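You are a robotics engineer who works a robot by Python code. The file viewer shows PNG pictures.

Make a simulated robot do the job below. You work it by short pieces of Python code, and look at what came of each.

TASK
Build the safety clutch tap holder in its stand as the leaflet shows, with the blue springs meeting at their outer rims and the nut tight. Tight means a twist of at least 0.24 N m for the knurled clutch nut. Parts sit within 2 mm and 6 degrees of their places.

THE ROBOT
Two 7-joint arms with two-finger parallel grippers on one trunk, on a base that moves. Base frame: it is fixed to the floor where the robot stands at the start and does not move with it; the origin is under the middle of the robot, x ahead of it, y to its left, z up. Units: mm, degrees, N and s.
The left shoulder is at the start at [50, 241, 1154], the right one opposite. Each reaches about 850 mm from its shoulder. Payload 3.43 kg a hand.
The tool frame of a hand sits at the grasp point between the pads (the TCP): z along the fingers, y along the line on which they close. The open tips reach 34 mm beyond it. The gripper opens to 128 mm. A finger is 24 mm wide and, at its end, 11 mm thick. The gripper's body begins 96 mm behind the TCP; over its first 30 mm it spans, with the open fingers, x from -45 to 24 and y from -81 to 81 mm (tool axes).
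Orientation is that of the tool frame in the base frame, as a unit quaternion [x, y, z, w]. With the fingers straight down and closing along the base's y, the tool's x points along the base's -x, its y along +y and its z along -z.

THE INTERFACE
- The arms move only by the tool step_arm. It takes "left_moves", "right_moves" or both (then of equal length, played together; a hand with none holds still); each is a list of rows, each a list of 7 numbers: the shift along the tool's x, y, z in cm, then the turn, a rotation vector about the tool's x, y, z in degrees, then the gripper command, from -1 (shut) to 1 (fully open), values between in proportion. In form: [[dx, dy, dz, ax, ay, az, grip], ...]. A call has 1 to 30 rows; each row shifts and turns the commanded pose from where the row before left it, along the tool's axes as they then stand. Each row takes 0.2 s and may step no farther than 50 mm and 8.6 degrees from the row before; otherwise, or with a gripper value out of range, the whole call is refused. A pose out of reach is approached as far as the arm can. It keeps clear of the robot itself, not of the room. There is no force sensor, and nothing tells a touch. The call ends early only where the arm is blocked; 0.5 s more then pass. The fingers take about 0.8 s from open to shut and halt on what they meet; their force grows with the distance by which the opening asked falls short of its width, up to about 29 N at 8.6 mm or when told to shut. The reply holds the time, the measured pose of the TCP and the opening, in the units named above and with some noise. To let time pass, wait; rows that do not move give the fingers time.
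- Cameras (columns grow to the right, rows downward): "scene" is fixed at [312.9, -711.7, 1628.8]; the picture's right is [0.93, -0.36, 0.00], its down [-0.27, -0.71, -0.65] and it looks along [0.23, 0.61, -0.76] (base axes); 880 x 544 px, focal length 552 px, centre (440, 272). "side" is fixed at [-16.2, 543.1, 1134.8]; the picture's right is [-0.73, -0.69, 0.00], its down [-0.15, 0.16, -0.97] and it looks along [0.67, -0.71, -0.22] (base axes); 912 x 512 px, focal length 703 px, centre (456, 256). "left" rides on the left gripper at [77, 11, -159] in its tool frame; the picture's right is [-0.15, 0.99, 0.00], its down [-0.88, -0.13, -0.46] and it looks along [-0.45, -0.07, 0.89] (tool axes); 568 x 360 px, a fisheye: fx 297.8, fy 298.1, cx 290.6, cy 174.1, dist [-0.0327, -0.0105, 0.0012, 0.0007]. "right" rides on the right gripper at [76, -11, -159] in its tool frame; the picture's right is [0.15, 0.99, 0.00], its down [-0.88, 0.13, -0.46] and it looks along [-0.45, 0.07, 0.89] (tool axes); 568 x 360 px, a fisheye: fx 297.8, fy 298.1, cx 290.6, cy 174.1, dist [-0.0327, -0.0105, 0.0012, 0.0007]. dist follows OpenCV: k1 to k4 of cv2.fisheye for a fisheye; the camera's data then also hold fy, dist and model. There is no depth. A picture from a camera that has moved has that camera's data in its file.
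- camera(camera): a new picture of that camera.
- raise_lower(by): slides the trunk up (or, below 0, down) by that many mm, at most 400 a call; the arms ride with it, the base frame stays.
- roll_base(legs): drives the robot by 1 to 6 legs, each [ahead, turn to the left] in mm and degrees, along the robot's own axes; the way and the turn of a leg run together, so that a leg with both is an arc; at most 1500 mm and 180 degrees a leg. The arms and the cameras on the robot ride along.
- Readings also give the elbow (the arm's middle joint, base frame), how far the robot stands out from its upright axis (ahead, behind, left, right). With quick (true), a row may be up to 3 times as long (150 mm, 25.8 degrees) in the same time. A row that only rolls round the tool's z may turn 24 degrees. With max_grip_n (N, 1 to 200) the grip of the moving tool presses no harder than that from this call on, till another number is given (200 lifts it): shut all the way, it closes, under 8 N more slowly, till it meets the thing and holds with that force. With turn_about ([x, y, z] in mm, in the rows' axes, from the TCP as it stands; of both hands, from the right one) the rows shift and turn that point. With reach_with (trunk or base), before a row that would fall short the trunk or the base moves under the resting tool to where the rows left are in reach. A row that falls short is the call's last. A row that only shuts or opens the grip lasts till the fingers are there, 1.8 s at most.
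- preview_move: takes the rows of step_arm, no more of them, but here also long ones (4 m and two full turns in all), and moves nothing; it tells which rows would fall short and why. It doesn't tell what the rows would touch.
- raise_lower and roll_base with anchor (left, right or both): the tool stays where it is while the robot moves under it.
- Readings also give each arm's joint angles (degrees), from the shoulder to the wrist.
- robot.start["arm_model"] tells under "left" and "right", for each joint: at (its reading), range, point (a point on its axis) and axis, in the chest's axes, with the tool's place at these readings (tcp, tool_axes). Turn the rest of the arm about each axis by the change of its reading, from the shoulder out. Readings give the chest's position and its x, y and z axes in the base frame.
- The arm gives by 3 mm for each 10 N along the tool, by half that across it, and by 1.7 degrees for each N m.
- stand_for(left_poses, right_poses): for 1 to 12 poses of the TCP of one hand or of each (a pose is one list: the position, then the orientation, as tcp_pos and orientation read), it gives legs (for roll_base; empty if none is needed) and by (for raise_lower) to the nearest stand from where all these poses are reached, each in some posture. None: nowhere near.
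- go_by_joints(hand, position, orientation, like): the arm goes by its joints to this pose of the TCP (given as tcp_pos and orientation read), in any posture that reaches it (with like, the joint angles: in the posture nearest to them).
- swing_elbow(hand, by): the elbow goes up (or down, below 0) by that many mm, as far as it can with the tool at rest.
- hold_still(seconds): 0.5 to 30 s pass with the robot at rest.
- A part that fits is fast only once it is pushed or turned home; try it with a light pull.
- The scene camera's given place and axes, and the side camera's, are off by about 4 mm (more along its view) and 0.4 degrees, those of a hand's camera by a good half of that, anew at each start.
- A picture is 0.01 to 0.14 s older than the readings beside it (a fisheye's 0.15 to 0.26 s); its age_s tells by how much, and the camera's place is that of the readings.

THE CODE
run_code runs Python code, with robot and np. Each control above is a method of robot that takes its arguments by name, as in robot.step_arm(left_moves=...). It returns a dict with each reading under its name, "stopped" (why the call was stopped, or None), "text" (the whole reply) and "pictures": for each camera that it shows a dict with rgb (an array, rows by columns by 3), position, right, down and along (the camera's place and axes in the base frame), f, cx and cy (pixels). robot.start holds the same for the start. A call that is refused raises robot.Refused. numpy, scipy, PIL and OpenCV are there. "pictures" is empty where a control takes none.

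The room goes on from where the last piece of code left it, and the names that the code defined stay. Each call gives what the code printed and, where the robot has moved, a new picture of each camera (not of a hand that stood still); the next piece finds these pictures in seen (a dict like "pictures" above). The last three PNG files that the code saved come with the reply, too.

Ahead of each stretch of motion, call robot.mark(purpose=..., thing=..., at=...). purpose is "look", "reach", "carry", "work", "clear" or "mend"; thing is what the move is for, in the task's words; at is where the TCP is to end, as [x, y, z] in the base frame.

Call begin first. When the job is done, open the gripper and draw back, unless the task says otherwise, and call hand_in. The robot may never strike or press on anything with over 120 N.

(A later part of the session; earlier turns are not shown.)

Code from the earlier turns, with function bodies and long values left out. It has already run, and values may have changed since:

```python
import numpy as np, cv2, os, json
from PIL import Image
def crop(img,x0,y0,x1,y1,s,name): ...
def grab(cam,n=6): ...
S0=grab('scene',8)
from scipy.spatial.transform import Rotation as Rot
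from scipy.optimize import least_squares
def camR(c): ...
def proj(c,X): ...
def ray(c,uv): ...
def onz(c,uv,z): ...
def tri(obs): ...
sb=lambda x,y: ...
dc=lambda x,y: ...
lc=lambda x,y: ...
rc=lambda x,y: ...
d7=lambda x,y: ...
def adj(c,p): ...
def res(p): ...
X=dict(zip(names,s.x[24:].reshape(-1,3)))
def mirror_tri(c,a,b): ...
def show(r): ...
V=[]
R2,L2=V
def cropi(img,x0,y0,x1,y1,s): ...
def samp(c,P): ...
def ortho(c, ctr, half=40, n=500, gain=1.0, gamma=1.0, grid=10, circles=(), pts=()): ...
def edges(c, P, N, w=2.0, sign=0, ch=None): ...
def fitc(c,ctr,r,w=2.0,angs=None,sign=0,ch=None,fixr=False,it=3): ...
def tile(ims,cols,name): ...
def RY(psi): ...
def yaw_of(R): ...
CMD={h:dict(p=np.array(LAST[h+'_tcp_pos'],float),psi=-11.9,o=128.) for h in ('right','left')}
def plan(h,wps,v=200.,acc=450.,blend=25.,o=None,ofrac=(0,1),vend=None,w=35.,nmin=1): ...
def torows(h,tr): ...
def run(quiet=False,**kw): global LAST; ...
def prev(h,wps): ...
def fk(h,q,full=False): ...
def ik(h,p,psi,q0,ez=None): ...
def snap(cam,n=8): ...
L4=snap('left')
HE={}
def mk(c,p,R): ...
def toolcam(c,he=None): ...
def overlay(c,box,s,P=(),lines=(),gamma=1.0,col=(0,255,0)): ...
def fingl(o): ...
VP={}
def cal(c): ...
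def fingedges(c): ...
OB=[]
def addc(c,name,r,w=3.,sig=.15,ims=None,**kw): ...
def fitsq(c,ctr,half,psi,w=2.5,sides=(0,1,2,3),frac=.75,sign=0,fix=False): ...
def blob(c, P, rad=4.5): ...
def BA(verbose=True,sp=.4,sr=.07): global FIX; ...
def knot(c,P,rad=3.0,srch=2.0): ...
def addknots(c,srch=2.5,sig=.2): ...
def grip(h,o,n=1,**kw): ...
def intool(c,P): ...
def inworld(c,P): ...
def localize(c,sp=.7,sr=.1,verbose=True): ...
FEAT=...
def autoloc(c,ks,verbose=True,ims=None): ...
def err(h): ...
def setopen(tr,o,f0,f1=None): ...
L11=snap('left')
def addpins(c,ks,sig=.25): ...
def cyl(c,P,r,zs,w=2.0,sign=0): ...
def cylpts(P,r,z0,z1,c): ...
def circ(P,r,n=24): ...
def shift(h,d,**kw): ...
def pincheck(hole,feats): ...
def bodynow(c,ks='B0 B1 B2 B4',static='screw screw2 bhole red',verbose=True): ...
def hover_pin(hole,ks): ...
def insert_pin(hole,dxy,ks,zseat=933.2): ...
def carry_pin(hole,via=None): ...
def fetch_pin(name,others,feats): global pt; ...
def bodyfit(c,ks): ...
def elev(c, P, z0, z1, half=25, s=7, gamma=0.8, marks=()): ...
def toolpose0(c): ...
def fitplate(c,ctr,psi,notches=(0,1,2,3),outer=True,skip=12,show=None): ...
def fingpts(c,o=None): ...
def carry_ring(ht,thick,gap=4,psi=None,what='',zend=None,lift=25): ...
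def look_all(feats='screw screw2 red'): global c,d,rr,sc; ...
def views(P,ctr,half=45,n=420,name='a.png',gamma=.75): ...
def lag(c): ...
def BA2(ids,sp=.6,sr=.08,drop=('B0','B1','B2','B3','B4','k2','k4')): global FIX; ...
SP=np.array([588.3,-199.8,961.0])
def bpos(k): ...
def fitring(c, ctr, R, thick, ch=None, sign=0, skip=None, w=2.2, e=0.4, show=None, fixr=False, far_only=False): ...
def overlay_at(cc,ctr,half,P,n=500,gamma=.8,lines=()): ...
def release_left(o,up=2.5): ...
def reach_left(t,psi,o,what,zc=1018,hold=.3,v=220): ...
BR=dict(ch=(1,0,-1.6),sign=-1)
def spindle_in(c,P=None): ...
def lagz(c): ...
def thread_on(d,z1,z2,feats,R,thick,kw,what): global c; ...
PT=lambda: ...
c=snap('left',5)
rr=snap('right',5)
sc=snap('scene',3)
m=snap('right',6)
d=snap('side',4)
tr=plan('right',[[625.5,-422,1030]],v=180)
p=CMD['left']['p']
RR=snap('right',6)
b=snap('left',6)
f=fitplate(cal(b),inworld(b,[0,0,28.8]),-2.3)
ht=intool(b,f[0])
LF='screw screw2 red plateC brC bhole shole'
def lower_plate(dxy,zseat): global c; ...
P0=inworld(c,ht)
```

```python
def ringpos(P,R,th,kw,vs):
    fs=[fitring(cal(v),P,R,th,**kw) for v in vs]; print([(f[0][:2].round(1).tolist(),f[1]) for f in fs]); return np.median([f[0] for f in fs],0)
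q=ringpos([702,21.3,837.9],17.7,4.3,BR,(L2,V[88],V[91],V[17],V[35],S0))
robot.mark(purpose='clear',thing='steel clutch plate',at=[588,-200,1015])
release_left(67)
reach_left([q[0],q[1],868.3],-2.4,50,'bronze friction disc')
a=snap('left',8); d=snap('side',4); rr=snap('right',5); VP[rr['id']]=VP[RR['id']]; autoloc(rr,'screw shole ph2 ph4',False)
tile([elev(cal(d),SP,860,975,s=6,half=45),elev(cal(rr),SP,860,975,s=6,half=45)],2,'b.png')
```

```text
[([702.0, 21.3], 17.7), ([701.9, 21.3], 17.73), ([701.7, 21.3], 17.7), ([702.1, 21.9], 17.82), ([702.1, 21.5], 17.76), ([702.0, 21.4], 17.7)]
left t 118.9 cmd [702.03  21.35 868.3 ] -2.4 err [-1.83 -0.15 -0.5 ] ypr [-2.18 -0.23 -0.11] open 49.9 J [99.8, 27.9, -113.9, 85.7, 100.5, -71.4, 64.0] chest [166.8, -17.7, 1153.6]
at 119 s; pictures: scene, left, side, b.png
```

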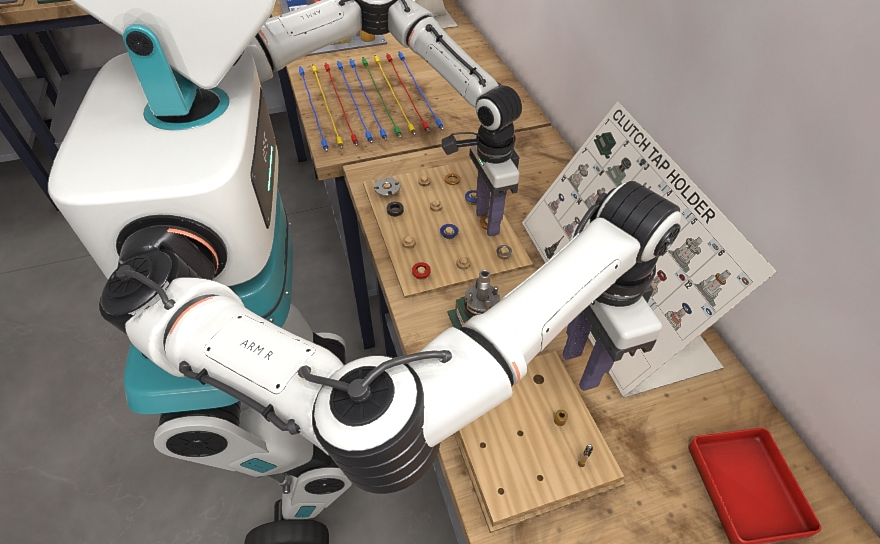

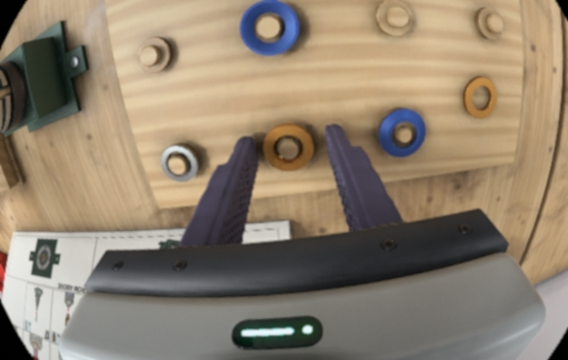

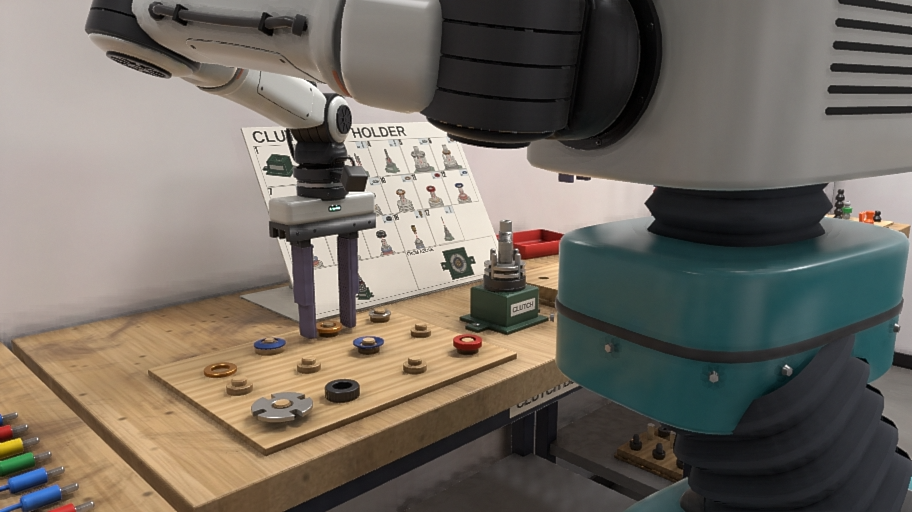

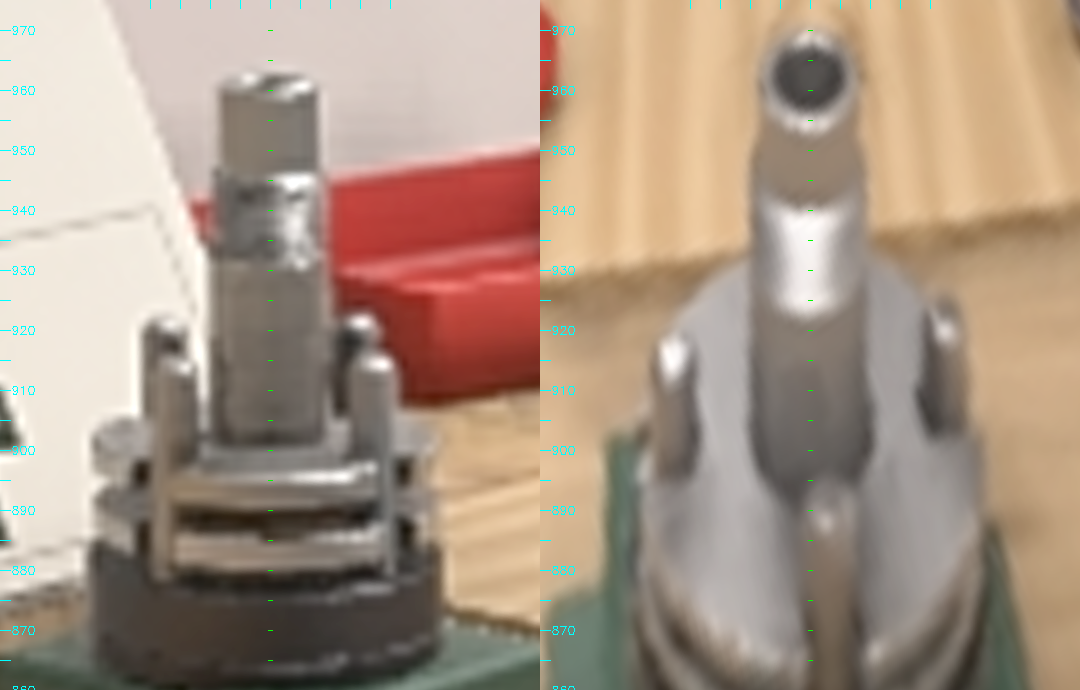

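```python
def tipz(c,d,o=None):
    # height of the near finger's lower outer edge, from the side camera
    o=o or c['open']; P=np.array([inworld(c,[x,o/2+10.5,34]) for x in np.linspace(-7,7,8)]); t,g=edges(cal(d),P,np.tile([0,0,-1.],(8,1)),4,1)
    return float(P[:,2].mean()-np.median(t)),float(P[:,2].mean())
FEAT['washer']=FEAT['blueNear']
def at_ring(feats,P,R,th,kw):
    autoloc(a,feats); ims=[]; f=fitring(cal(a),P,R,th,show=ims,**kw); print(f,'in tool',intool(a,f[0]),'tip z (side, left)',tipz(a,d),'reading',a['tcp'][2]-34)
    ims.append(overlay_at(cal(d),f[0],42,circ(f[0],R,36)+circ(f[0]-[0,0,th],R,36),lines=fingpts(a),n=500))
    ims.append(overlay_at(cal(a),f[0],42,circ(f[0],R,36),lines=fingpts(a),n=500)); tile(ims,3,'a.png'); return f
f=at_ring('brB brC plateB screw2',[702,21.3,838.4],17.7,4.8,BR)
```

```text
loc left 95 true [700.44  23.21 870.38] true-cmd [-1.59  1.86  2.08] ypr [-2.25 -0.13 -0.29] n 7 {'brB': 0.51, 'brC': 0.22, 'plateB': 0.16, 'screw2': 0.21, 'k3': 0.06, 'k5': 0.19, 'k6': 0.17}
(array([701.74,  21.15, 838.4 ]), 17.6, 0.22) in tool [-1.3  -1.84 32.  ] tip z (side, left) (832.2052085378555, 836.2052085378555) reading 833.8
at 119 s; pictures: a.png
```

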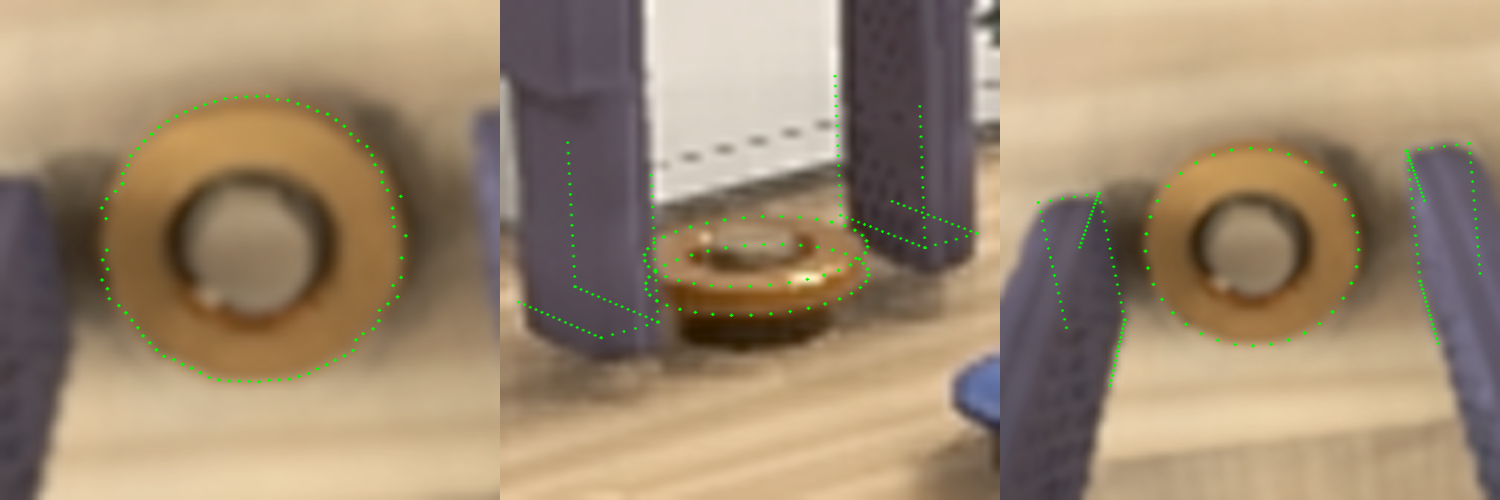

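```python
def localize(c,sp=.7,sr=.1,verbose=True):
    ob=[o for o in OB if o[0] is c]; P0,R0_=toolpose0(c); t,Rm=HE[c['cam']]
    XX=np.array([X[o[1]] for o in ob]); uv=np.array([o[2] for o in ob]); sg=np.array([o[3] for o in ob])
    def up(p): return P0+p[:3],Rot.from_rotvec(np.radians(p[3:])).as_matrix()@R0_
    def f(p):
        P,R=up(p); return np.r_[((proj(mk(c,P+R@t,R@Rm),XX)-uv)/sg[:,None]).ravel(),p/np.array([sp]*3+[sr]*3),np.ones(4)*(P[2]-c['zobs'])/.6 if 'zobs' in c else 0]
    s=least_squares(f,np.zeros(6),loss='soft_l1',f_scale=2); VP[c['id']]=up(s.x)
    e=np.linalg.norm(proj(cal(c),XX)-uv,axis=1)
    if verbose: print('loc',c['cam'],c['id'],'true',VP[c['id']][0],'true-cmd',VP[c['id']][0]-c['cp'],'ypr',yaw_of(VP[c['id']][1]),'n',len(e),'max %.2f'%e.max())
def zloc(c,d,feats):
    autoloc(c,feats,False); z0=VP[c['id']][0][2]
    for it in range(2):
        z,zz=tipz(c,d); c['zobs']=VP[c['id']][0][2]+z-zz; localize(c,verbose=False)
    autoloc(c,feats); print('  z: hand cam %.1f side %.1f reading %.1f'%(z0,c['zobs'],c['tcp'][2]))
zloc(a,d,'brB brC plateB screw2'); f=fitring(cal(a),[702,21.3,838.5],17.7,4.8,**BR); print(f,intool(a,f[0])); zt=intool(a,f[0])[2]
grip('left',0)
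b=snap('left',6); b['load']=True; d=snap('side',3); zloc(b,d,'brC plateB screw2'); f=fitring(cal(b),inworld(b,[0,0,zt]),17.7,4.8,skip=(90,30),**BR); ht=intool(b,f[0]); print(f,ht)
carry_ring(ht,5,what='bronze friction disc',zend=955)
LF='screw screw2 red plateC brC bhole shole'
def hover(R,th,kw):
    global c,rr,d,sc
    c=snap('left',6); d=snap('side',3); zloc(c,d,LF); rr=snap('right',5); VP[rr['id']]=VP[RR['id']]; autoloc(rr,'screw shole ph2 ph4',False); sc=snap('scene',3)
    P0=inworld(c,ht); f=fitring(cal(c),P0,R,th,skip=(90+CMD['left']['psi'],35),**kw); s_=fitc(cal(c),SP,6.1,2.5,sign=1,fixr=True,angs=np.arange(-120,120,5))
    print('ring',P0,f,'spindle',s_[0],round(s_[2],2),'off',s_[0]-P0,'side',cyl(cal(d),SP,8.2,[950,953,956])[1])
    views(circ(P0,R,36)+circ(SP,6.1),P0,half=40,n=420); return s_[0]-P0
e=hover(17.7,4.8,BR)
```

```text
loc left 95 true [700.33  23.68 872.26] true-cmd [-1.7   2.33  3.96] ypr [-2.26 -0.23 -0.04] n 7 max 0.59
  z: hand cam 871.5 side 873.5 reading 867.8
(array([702.39,  21.63, 838.5 ]), 17.76, 0.23) [-2.   -1.94 33.77]
left t 119.9 cmd [702.03  21.35 868.3 ] -2.4 err [-1.93 -0.25 -0.4 ] ypr [-2.18 -0.23 -0.22] open 34.2 J [99.8, 27.9, -113.8, 85.8, 100.4, -71.3, 64.1] chest [166.8, -17.6, 1153.6]
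loc left 97 true [700.06  21.47 865.71] true-cmd [-1.97  0.12 -2.59] ypr [-2.24 -0.19 -0.47] n 6 max 0.40
  z: hand cam 866.6 side 864.5 reading 867.9
(array([699.78,  22.86, 831.93]), 16.04, 0.23) [ 0.44  1.66 33.76]
left t 122.6 cmd [ 588.67 -201.48 1003.76] -2.4 err [-1.77 -0.72  0.94] ypr [-2.18  0.11 -0.  ] open 34.2 J [110.9, -6.9, -102.3, 67.9, 115.0, -84.8, 81.1] chest [166.7, -17.7, 1153.1]
loc left 98 true [ 587.39 -202.02 1003.02] true-cmd [-1.28 -0.55 -0.74] ypr [-2.24  0.18  0.  ] n 12 max 0.82
  z: hand cam 1003.5 side 1002.1 reading 1004.7
ring [ 586.91 -200.34  969.26] (array([ 591.32, -202.35,  969.26]), 17.97, 0.13) spindle [ 590.86 -198.96  961.  ] 0.23 off [ 3.96  1.38 -8.26] side [0.1  0.12 0.15]
at 123 s; pictures: scene, left, side, a.png
```

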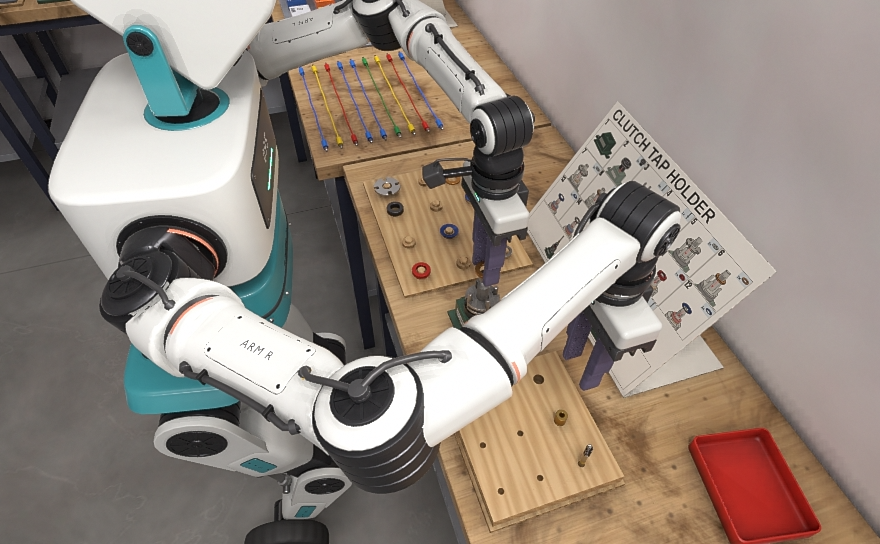

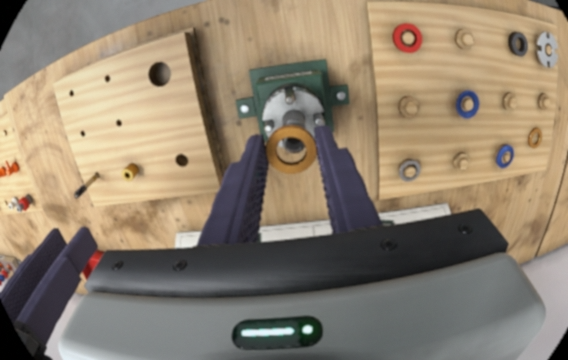

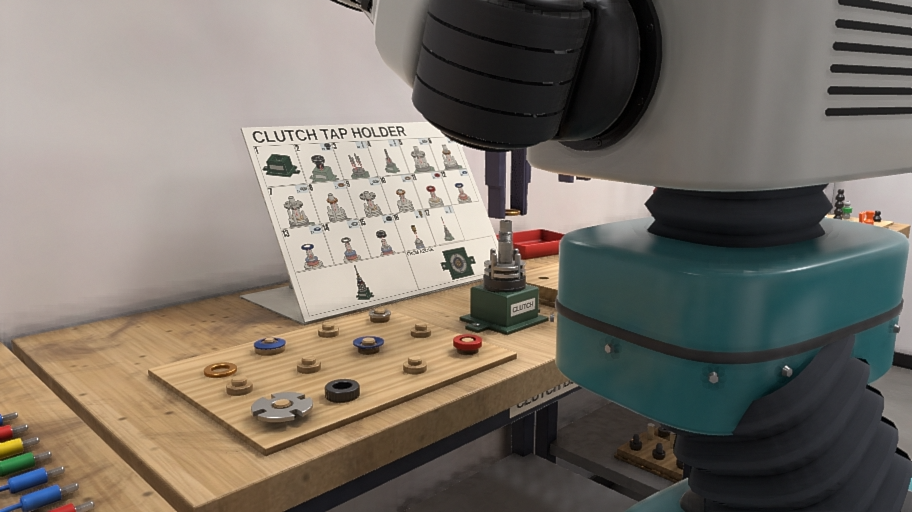

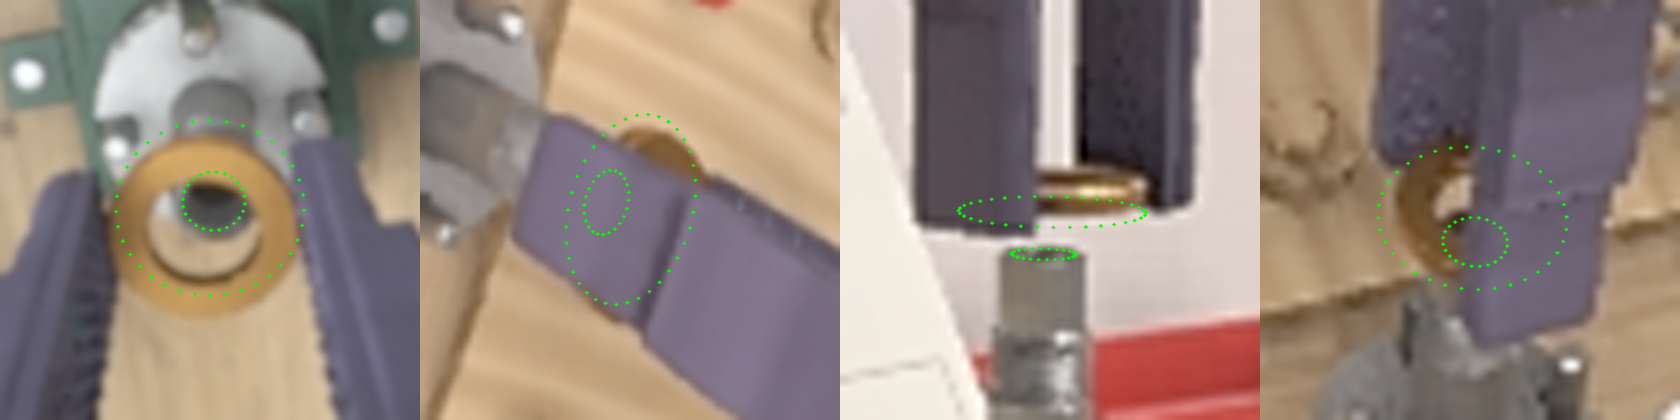

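```python
c.pop('zobs'); c['zobs']=1003.0; autoloc(c,LF)
ims=[]; f=fitring(cal(c),inworld(c,[-2,0,28.2]),17.7,4.8,skip=(90,35),show=ims,**BR); ht=intool(c,f[0]); print(f,ht)
s_=fitc(cal(c),SP,6.1,1.2,sign=1,fixr=True,angs=np.arange(-70,90,5)); print(s_[:3]); P0=inworld(c,ht)
views(circ(P0,17.5,36)+circ(P0-[0,0,5],17.5,36)+circ(SP,6.1),P0,half=35,n=700)
```

```text
loc left 98 true [ 587.28 -202.01 1003.32] true-cmd [-1.39 -0.53 -0.44] ypr [-2.24  0.15  0.01] n 12 max 0.76
(array([ 589.01, -201.95,  975.12]), 17.46, 0.14) [-1.8   0.12 28.2 ]
(array([ 587.77, -200.07,  961.  ]), 6.1, np.float64(0.24549172232239233))
at 123 s; pictures: a.png
```

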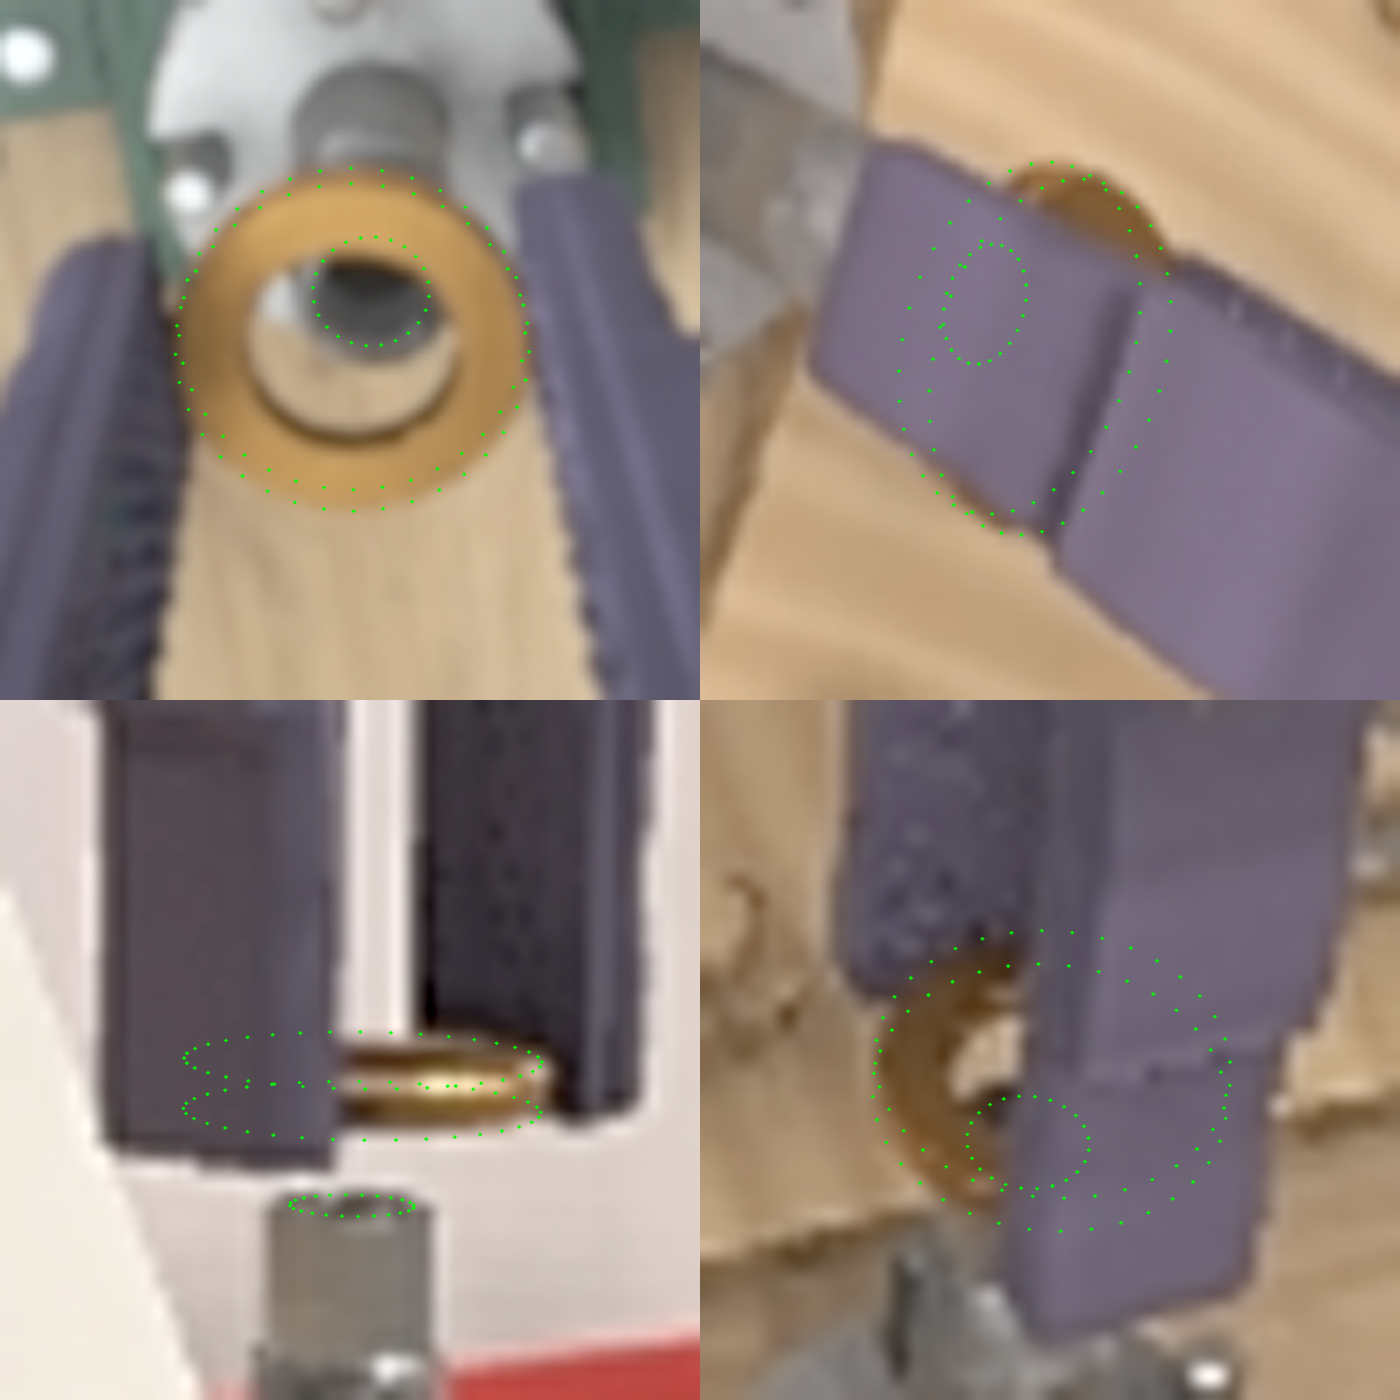

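```python
SP=np.array([588.5,-199.6,961.0])
ok=thread_on([-.2,2.1],971.5,954.6,LF,17.6,4.8,BR,'bronze friction disc')
look_all(LF); P0=inworld(c,ht); print(P0,spindle_in(c),tipz(c,d))
views(circ(P0,17.5,36)+circ(SP,6.1)+PT(),P0,half=35,n=420)
```

```text
left t 123.9 cmd [ 588.47 -199.38  971.5 ] -2.4 err [-3.07 -0.82 -0.2 ] ypr [-2.29  0.11 -0.  ] open 34.2 J [107.9, -6.5, -103.9, 70.1, 112.5, -81.8, 82.4] chest [166.8, -17.5, 1153.1]
loc left 100 true [ 586.57 -200.22  975.19] true-cmd [-1.9  -0.84  3.69] ypr [-2.26  0.1   0.04] n 12 max 0.94
[ 588.32 -200.15  946.98] (array([ 588.44, -200.16,  946.98]), 17.55, 0.22) lagz 1.7433133727834047 spindle (array([ 588.51, -199.45,  961.  ]), np.float64(0.14869711456945578))
left t 125.0 cmd [ 588.47 -199.38  954.6 ] -2.4 err [-1.37 -0.82  0.5 ] ypr [-2.18  0.11 -0.12] open 34.2 J [106.7, -6.6, -105.8, 70.6, 112.0, -79.5, 82.6] chest [166.5, -17.5, 1155.2]
loc left 101 true [ 587.46 -200.13  955.85] true-cmd [-1.01 -0.75  1.25] ypr [-2.21  0.12 -0.07] n 12 max 0.41
[ 589.21 -200.1   927.64] (array([ 589.2 , -199.91,  961.  ]), np.float64(0.07337083510575733)) (918.2635181166858, 921.8135181166857)
at 125 s; pictures: scene, left, side, a.png
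```

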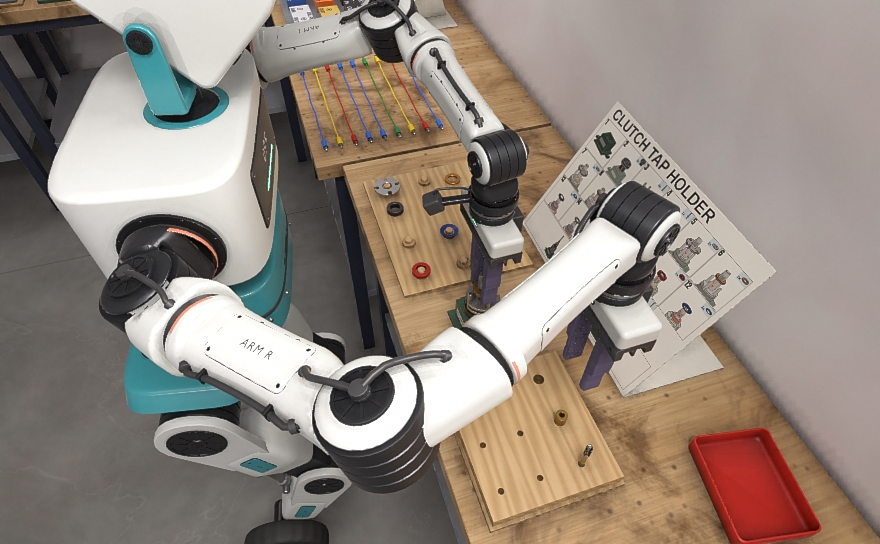

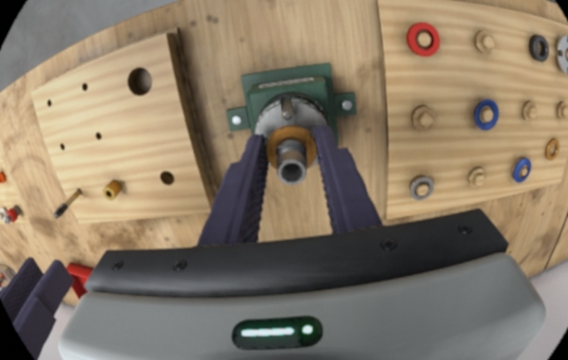

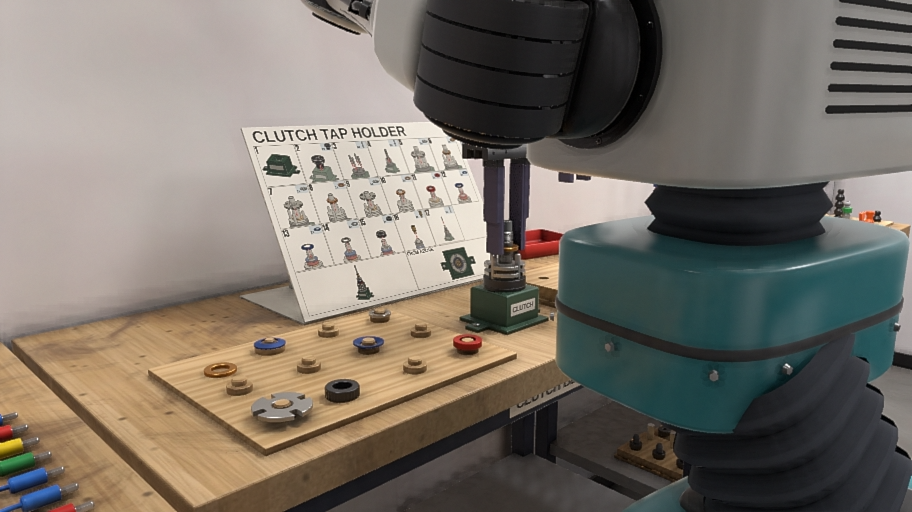

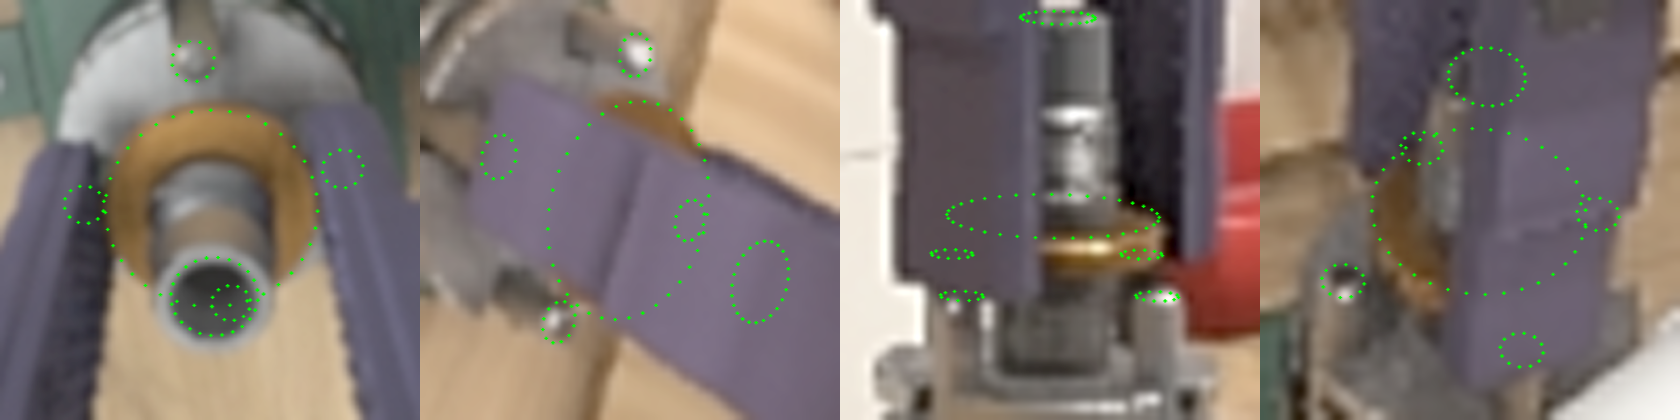

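```python
robot.mark(purpose='clear',thing='bronze friction disc',at=[588,-200,1015])
release_left(48,up=1.0)
pa=X['plateA']; fs=[fitplate(cal(v),[pa[0],pa[1],838.7],-2.3) for v in (L11,L4,V[54])]; print(fs)
q=np.median([f[0] for f in fs],0)
reach_left([q[0],q[1],867.8],-2.4,72,'steel clutch plate')
a=snap('left',8); d=snap('side',4); rr=snap('right',5); VP[rr['id']]=VP[RR['id']]; autoloc(rr,'screw shole ph2 ph4',False)
autoloc(a,'plateA plateC red'); f=fitplate(cal(a),q,-2.3); print(f,intool(a,f[0]))
tile([elev(cal(d),SP,860,975,s=5,half=50),elev(cal(rr),SP,860,975,s=5,half=50),overlay_at(cal(d),f[0],55,circ(f[0],29,48)+circ(f[0]-[0,0,5],29,48),lines=fingpts(a),n=575)[:,:500]],3,'b.png')
```

```text
[(array([538.98, 198.88, 838.7 ]), np.float64(-2.2325077574533343), array([28.65,  3.96, 18.71])), (array([538.74, 198.58, 838.7 ]), np.float64(-2.1679586277248206), array([28.65,  3.99, 18.67])), (array([538.69, 198.51, 838.7 ]), np.float64(-2.27336182566242), array([28.51,  4.19, 18.36]))]
left t 129.7 cmd [538.74 198.58 867.8 ] -2.4 err [-1.74 -0.98  0.6 ] ypr [-2.18  0.11 -0.12] open 71.5 J [110.4, 71.7, -124.3, 133.7, 84.3, -74.8, 70.5] chest [166.7, -17.6, 1155.3]
loc left 103 true [537.18 198.69 870.93] true-cmd [-1.56  0.11  3.13] ypr [-2.31  0.06 -0.33] n 5 max 0.36
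(array([538.63, 198.09, 838.7 ]), np.float64(-2.333787715387418), array([28.41,  4.15, 18.24])) [-1.51 -0.35 32.23]
at 130 s; pictures: scene, left, side, b.png
```

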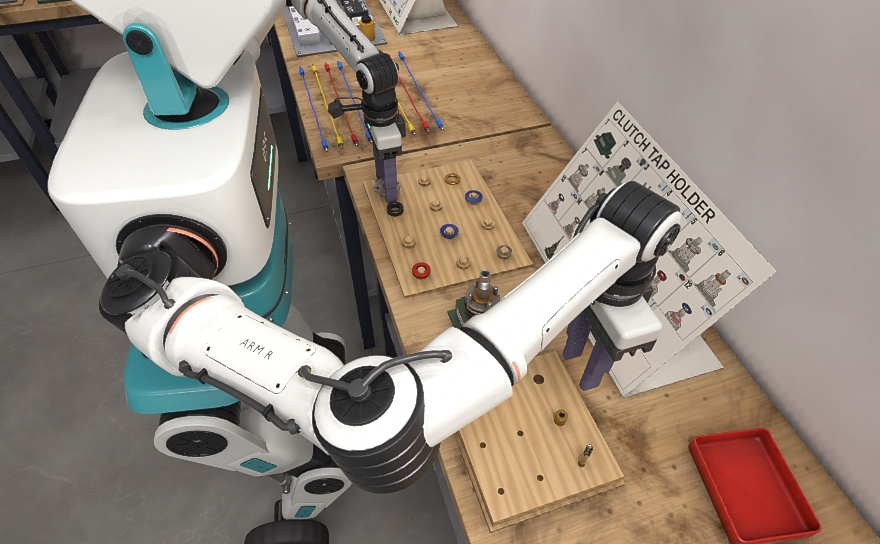

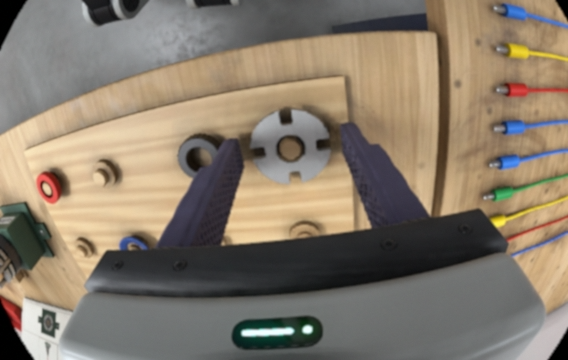

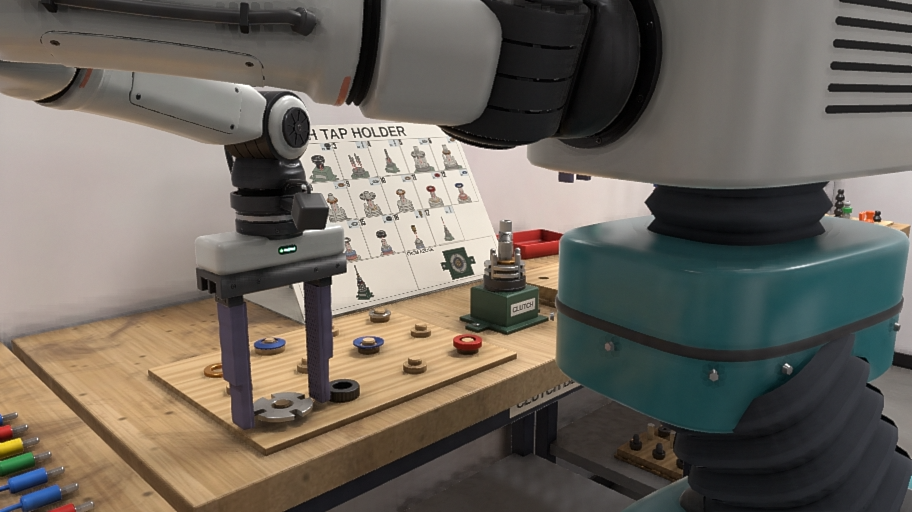

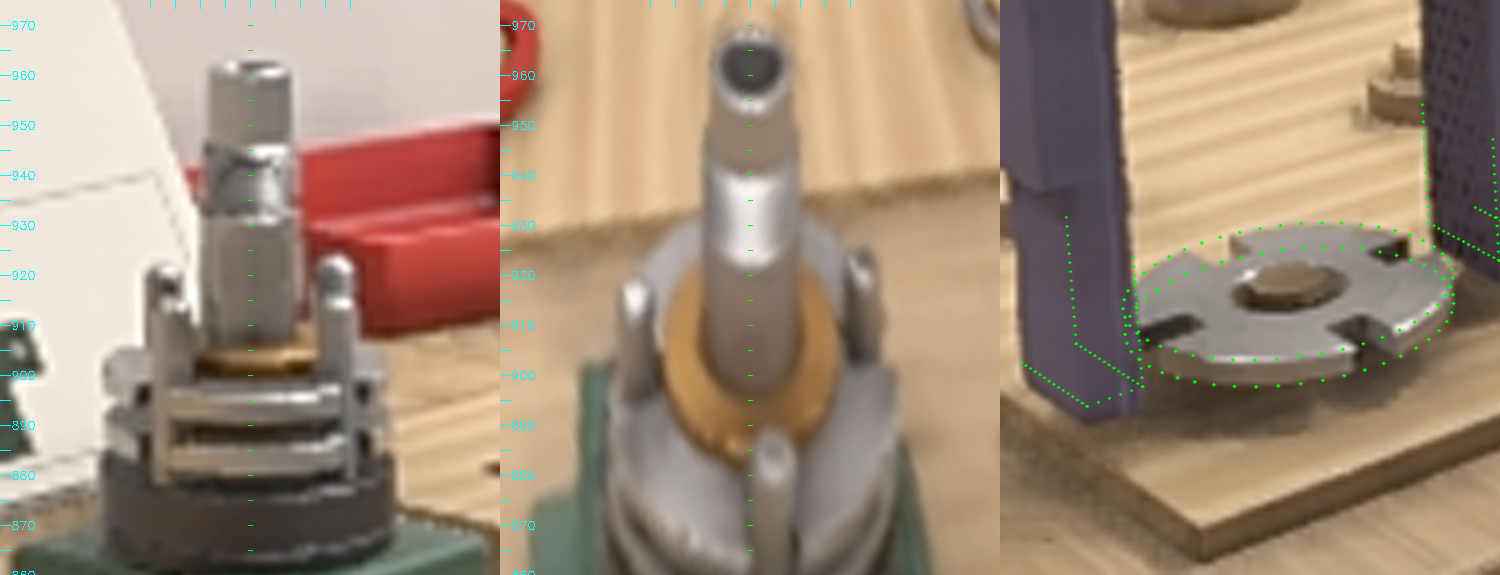

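```python
sc=snap('scene',4)
ims=[ortho(cal(v),[588.4,-199.9,917.8],36,600,gamma=.8,circles=[(*bpos(k)[:2],3.5) for k in ('B1','B2','B3','B4')],grid=5) for v in (rr,sc)]
ims.append(overlay_at(cal(d),[588.4,-199.9,905],36,PT(),n=600))
tile(ims,3,'a.png')
```

```text
at 130 s; pictures: a.png
```

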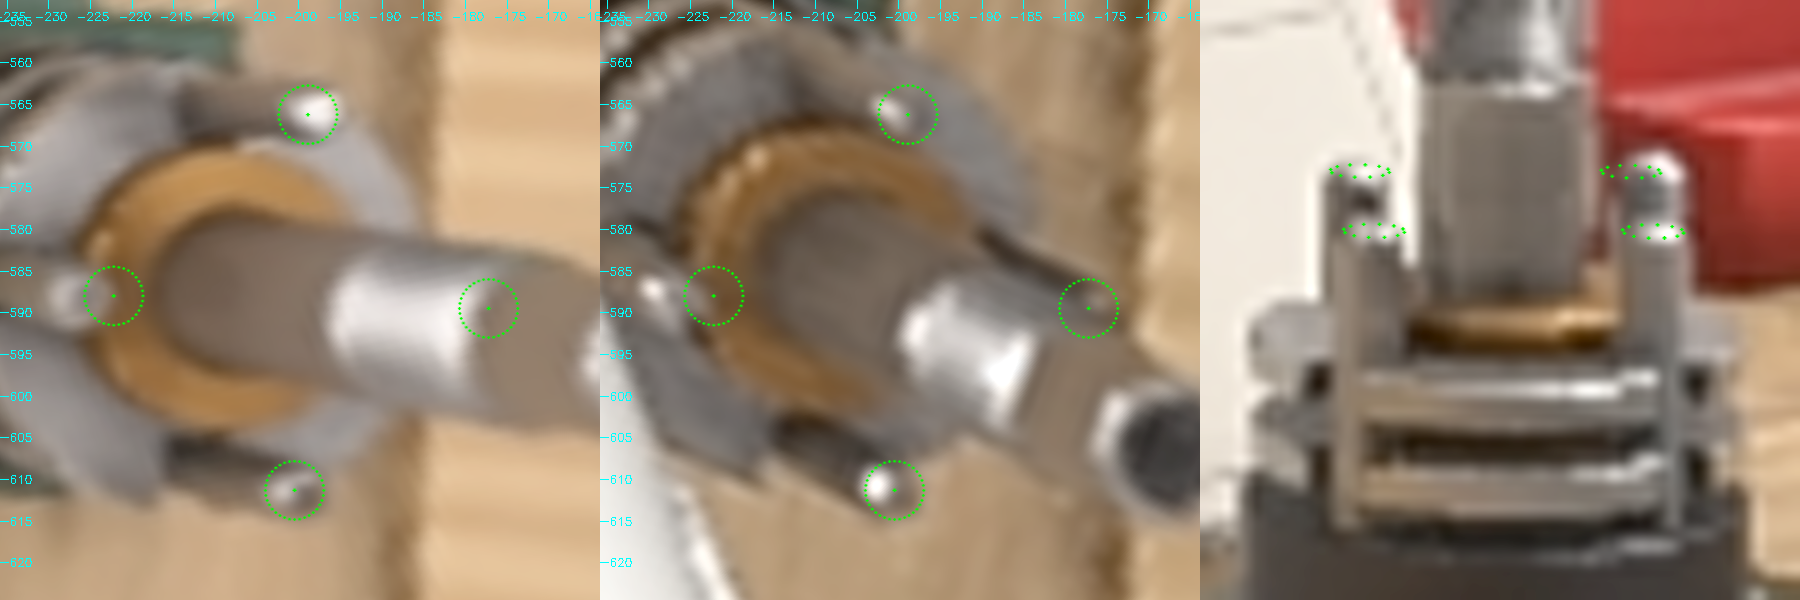

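View /leaf_side.png

```text
The path /leaf_side.png does not exist. Please provide a valid path.
```

```python
import inspect
names=['plan','run','grip','shift','setopen','snap','cal','autoloc','intool','inworld','lag','lagz','bpos','PT','fitplate','fitring','ringpos','cyl','spindle_in','look_all','reach_left','release_left','carry_ring','thread_on','lower_plate','at_ring','hover','tipz','zloc','elev','views','overlay','overlay_at','fingpts','ortho','tile','crop','fitc']
import os
print(os.getcwd())
sc=snap('scene',4); d=snap('side',4); rr=snap('right',6); a=snap('left',6)
VP[rr['id']]=VP[RR['id']]; autoloc(rr,'screw shole ph2 ph4',False)
Image.fromarray(np.vstack([np.pad(sc['rgb'],((0,0),(0,32),(0,0))),d['rgb']]).astype(np.uint8)).save('b.png')
ims=[overlay_at(cal(v),[588.5,-200,915],45,PT(),n=600) for v in (rr,sc,d)]
tile(ims,3,'a.png')
Image.open('leaf_side.png').save('c.png')
```

```text
/workdir/runs/start0
at 130 s; pictures: b.png, a.png, c.png
```

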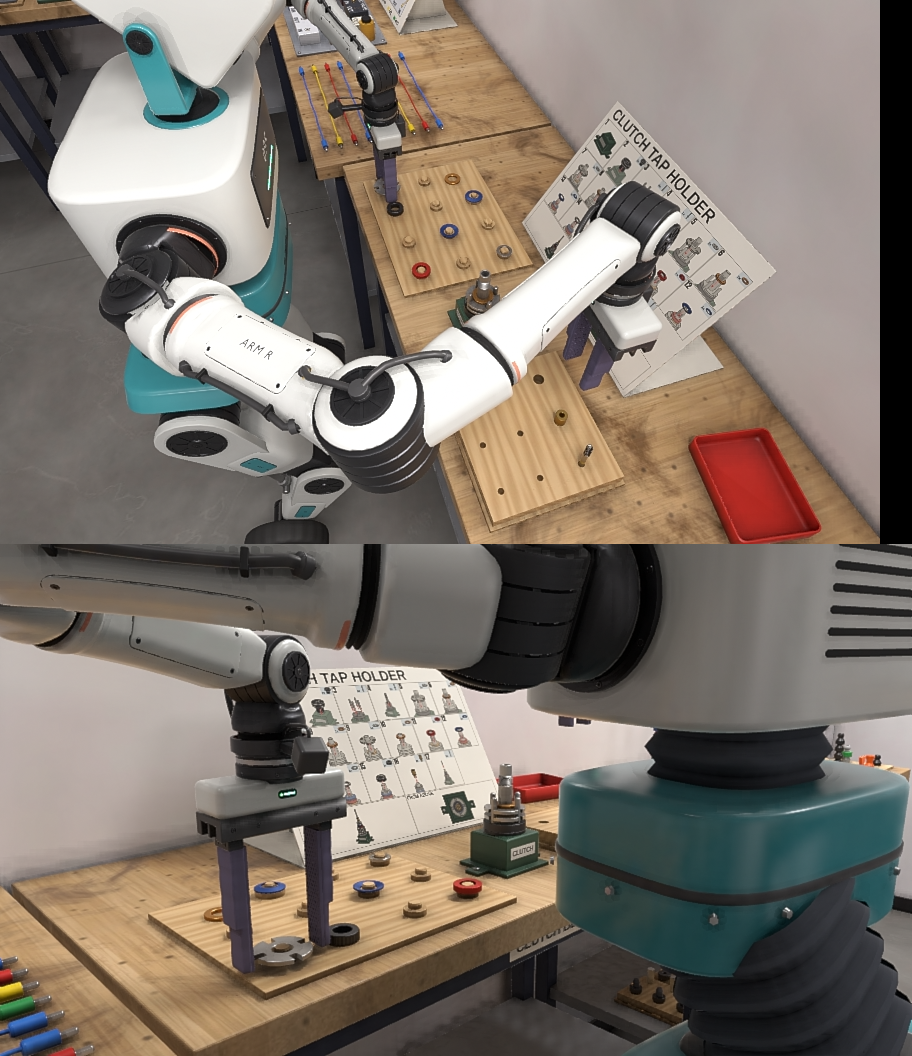

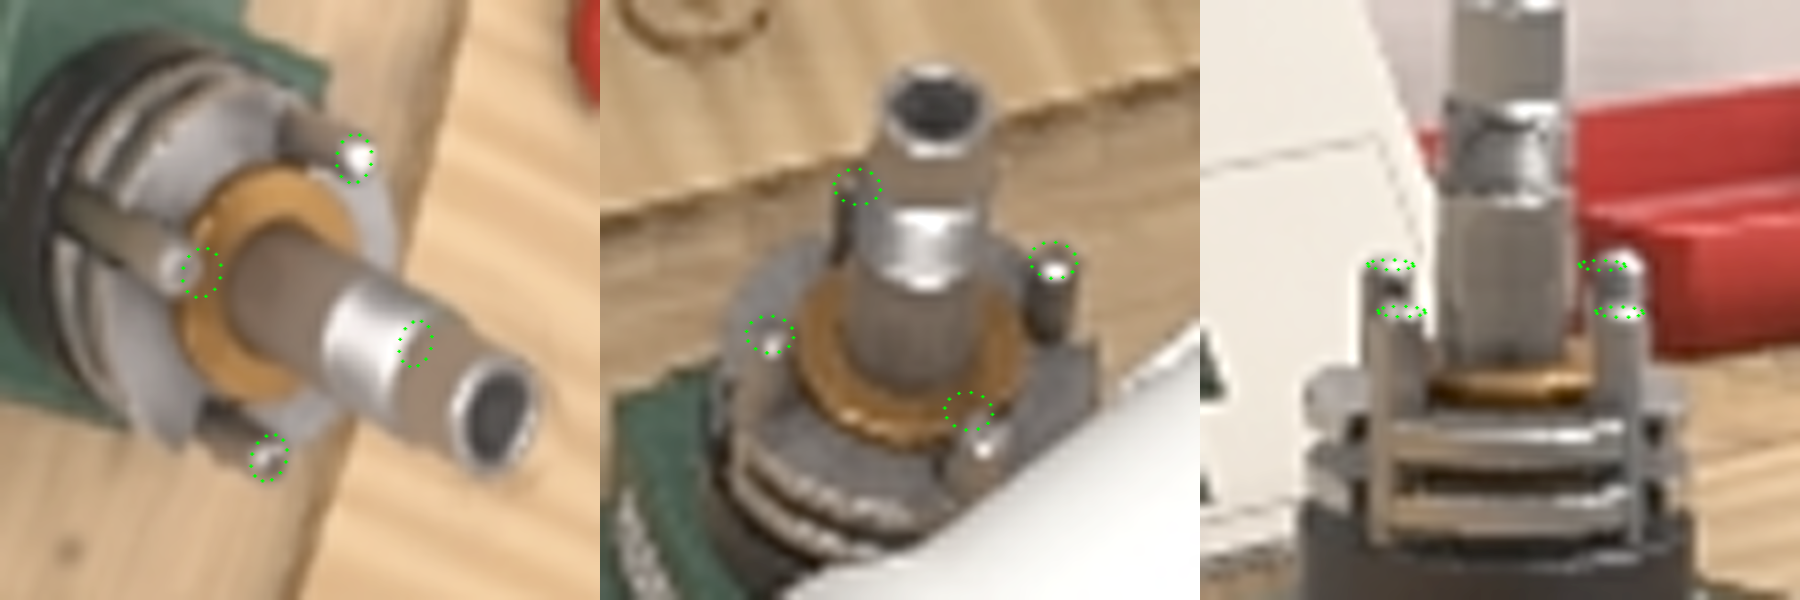

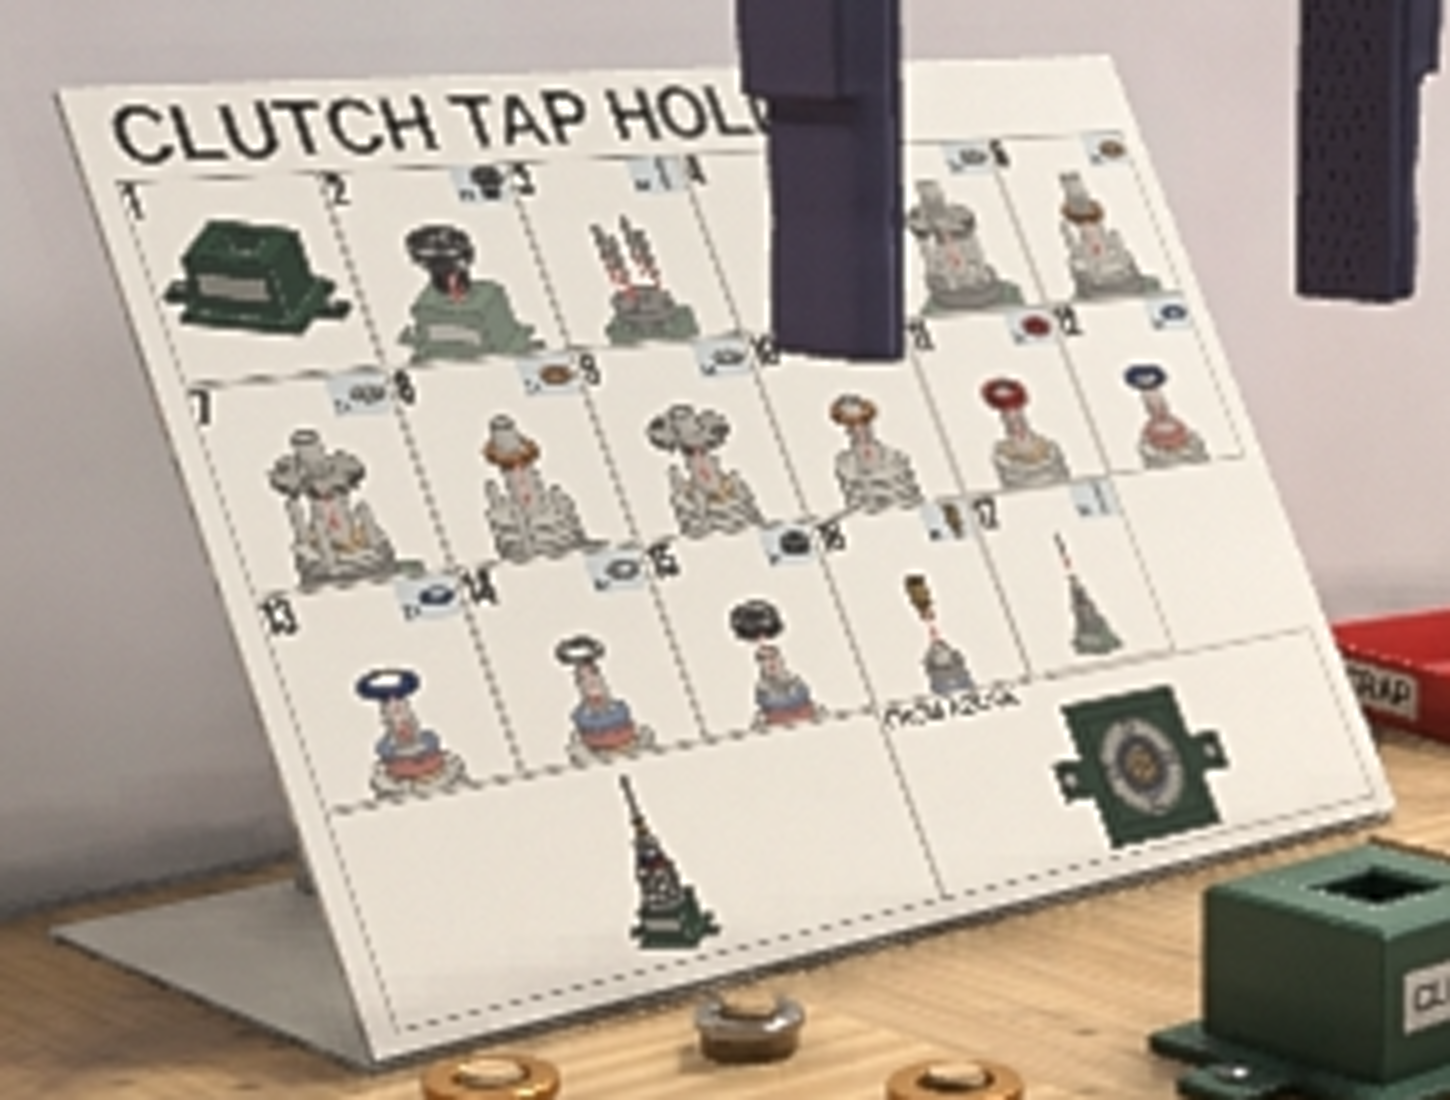

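```python
robot.mark(purpose='mend',thing='leaning drive pin',at=[585,-254,943])
tr=plan('right',[[585.4,-272,985],[585.4,-263,943],[585.4,-254.4,943]],blend=[35,5],v=200,vend=(16,9))
print(len(tr))
run(right=tr)
r2=snap('right',6); autoloc(r2,'screw screw2 bhole red'); d=snap('side',4); sc=snap('scene',4)
print('finger back y',inworld(r2,[0,18+10.5,30]))
ims=[overlay_at(cal(v),[588.5,-210,915],45,PT(),n=600) for v in (r2,sc,d)]
tile(ims,3,'a.png')
```

```text
11
right t 132.8 cmd [ 585.4 -254.4  943. ] -2.6 err [-0.7  0.6  0.2] ypr [-2.41 -0.   -0.11] open 36.3 J [100.9, 35.6, -99.3, 101.1, -82.0, 85.6, -125.0] chest [165.9, -18.4, 1153.0]
loc right 107 true [ 584.71 -254.52  941.18] true-cmd [-0.69 -0.12 -1.82] ypr [-2.46 -0.04 -0.21] n 8 max 0.24
finger back y [ 585.95 -226.16  911.07]
at 133 s; pictures: scene, right, side, a.png
```

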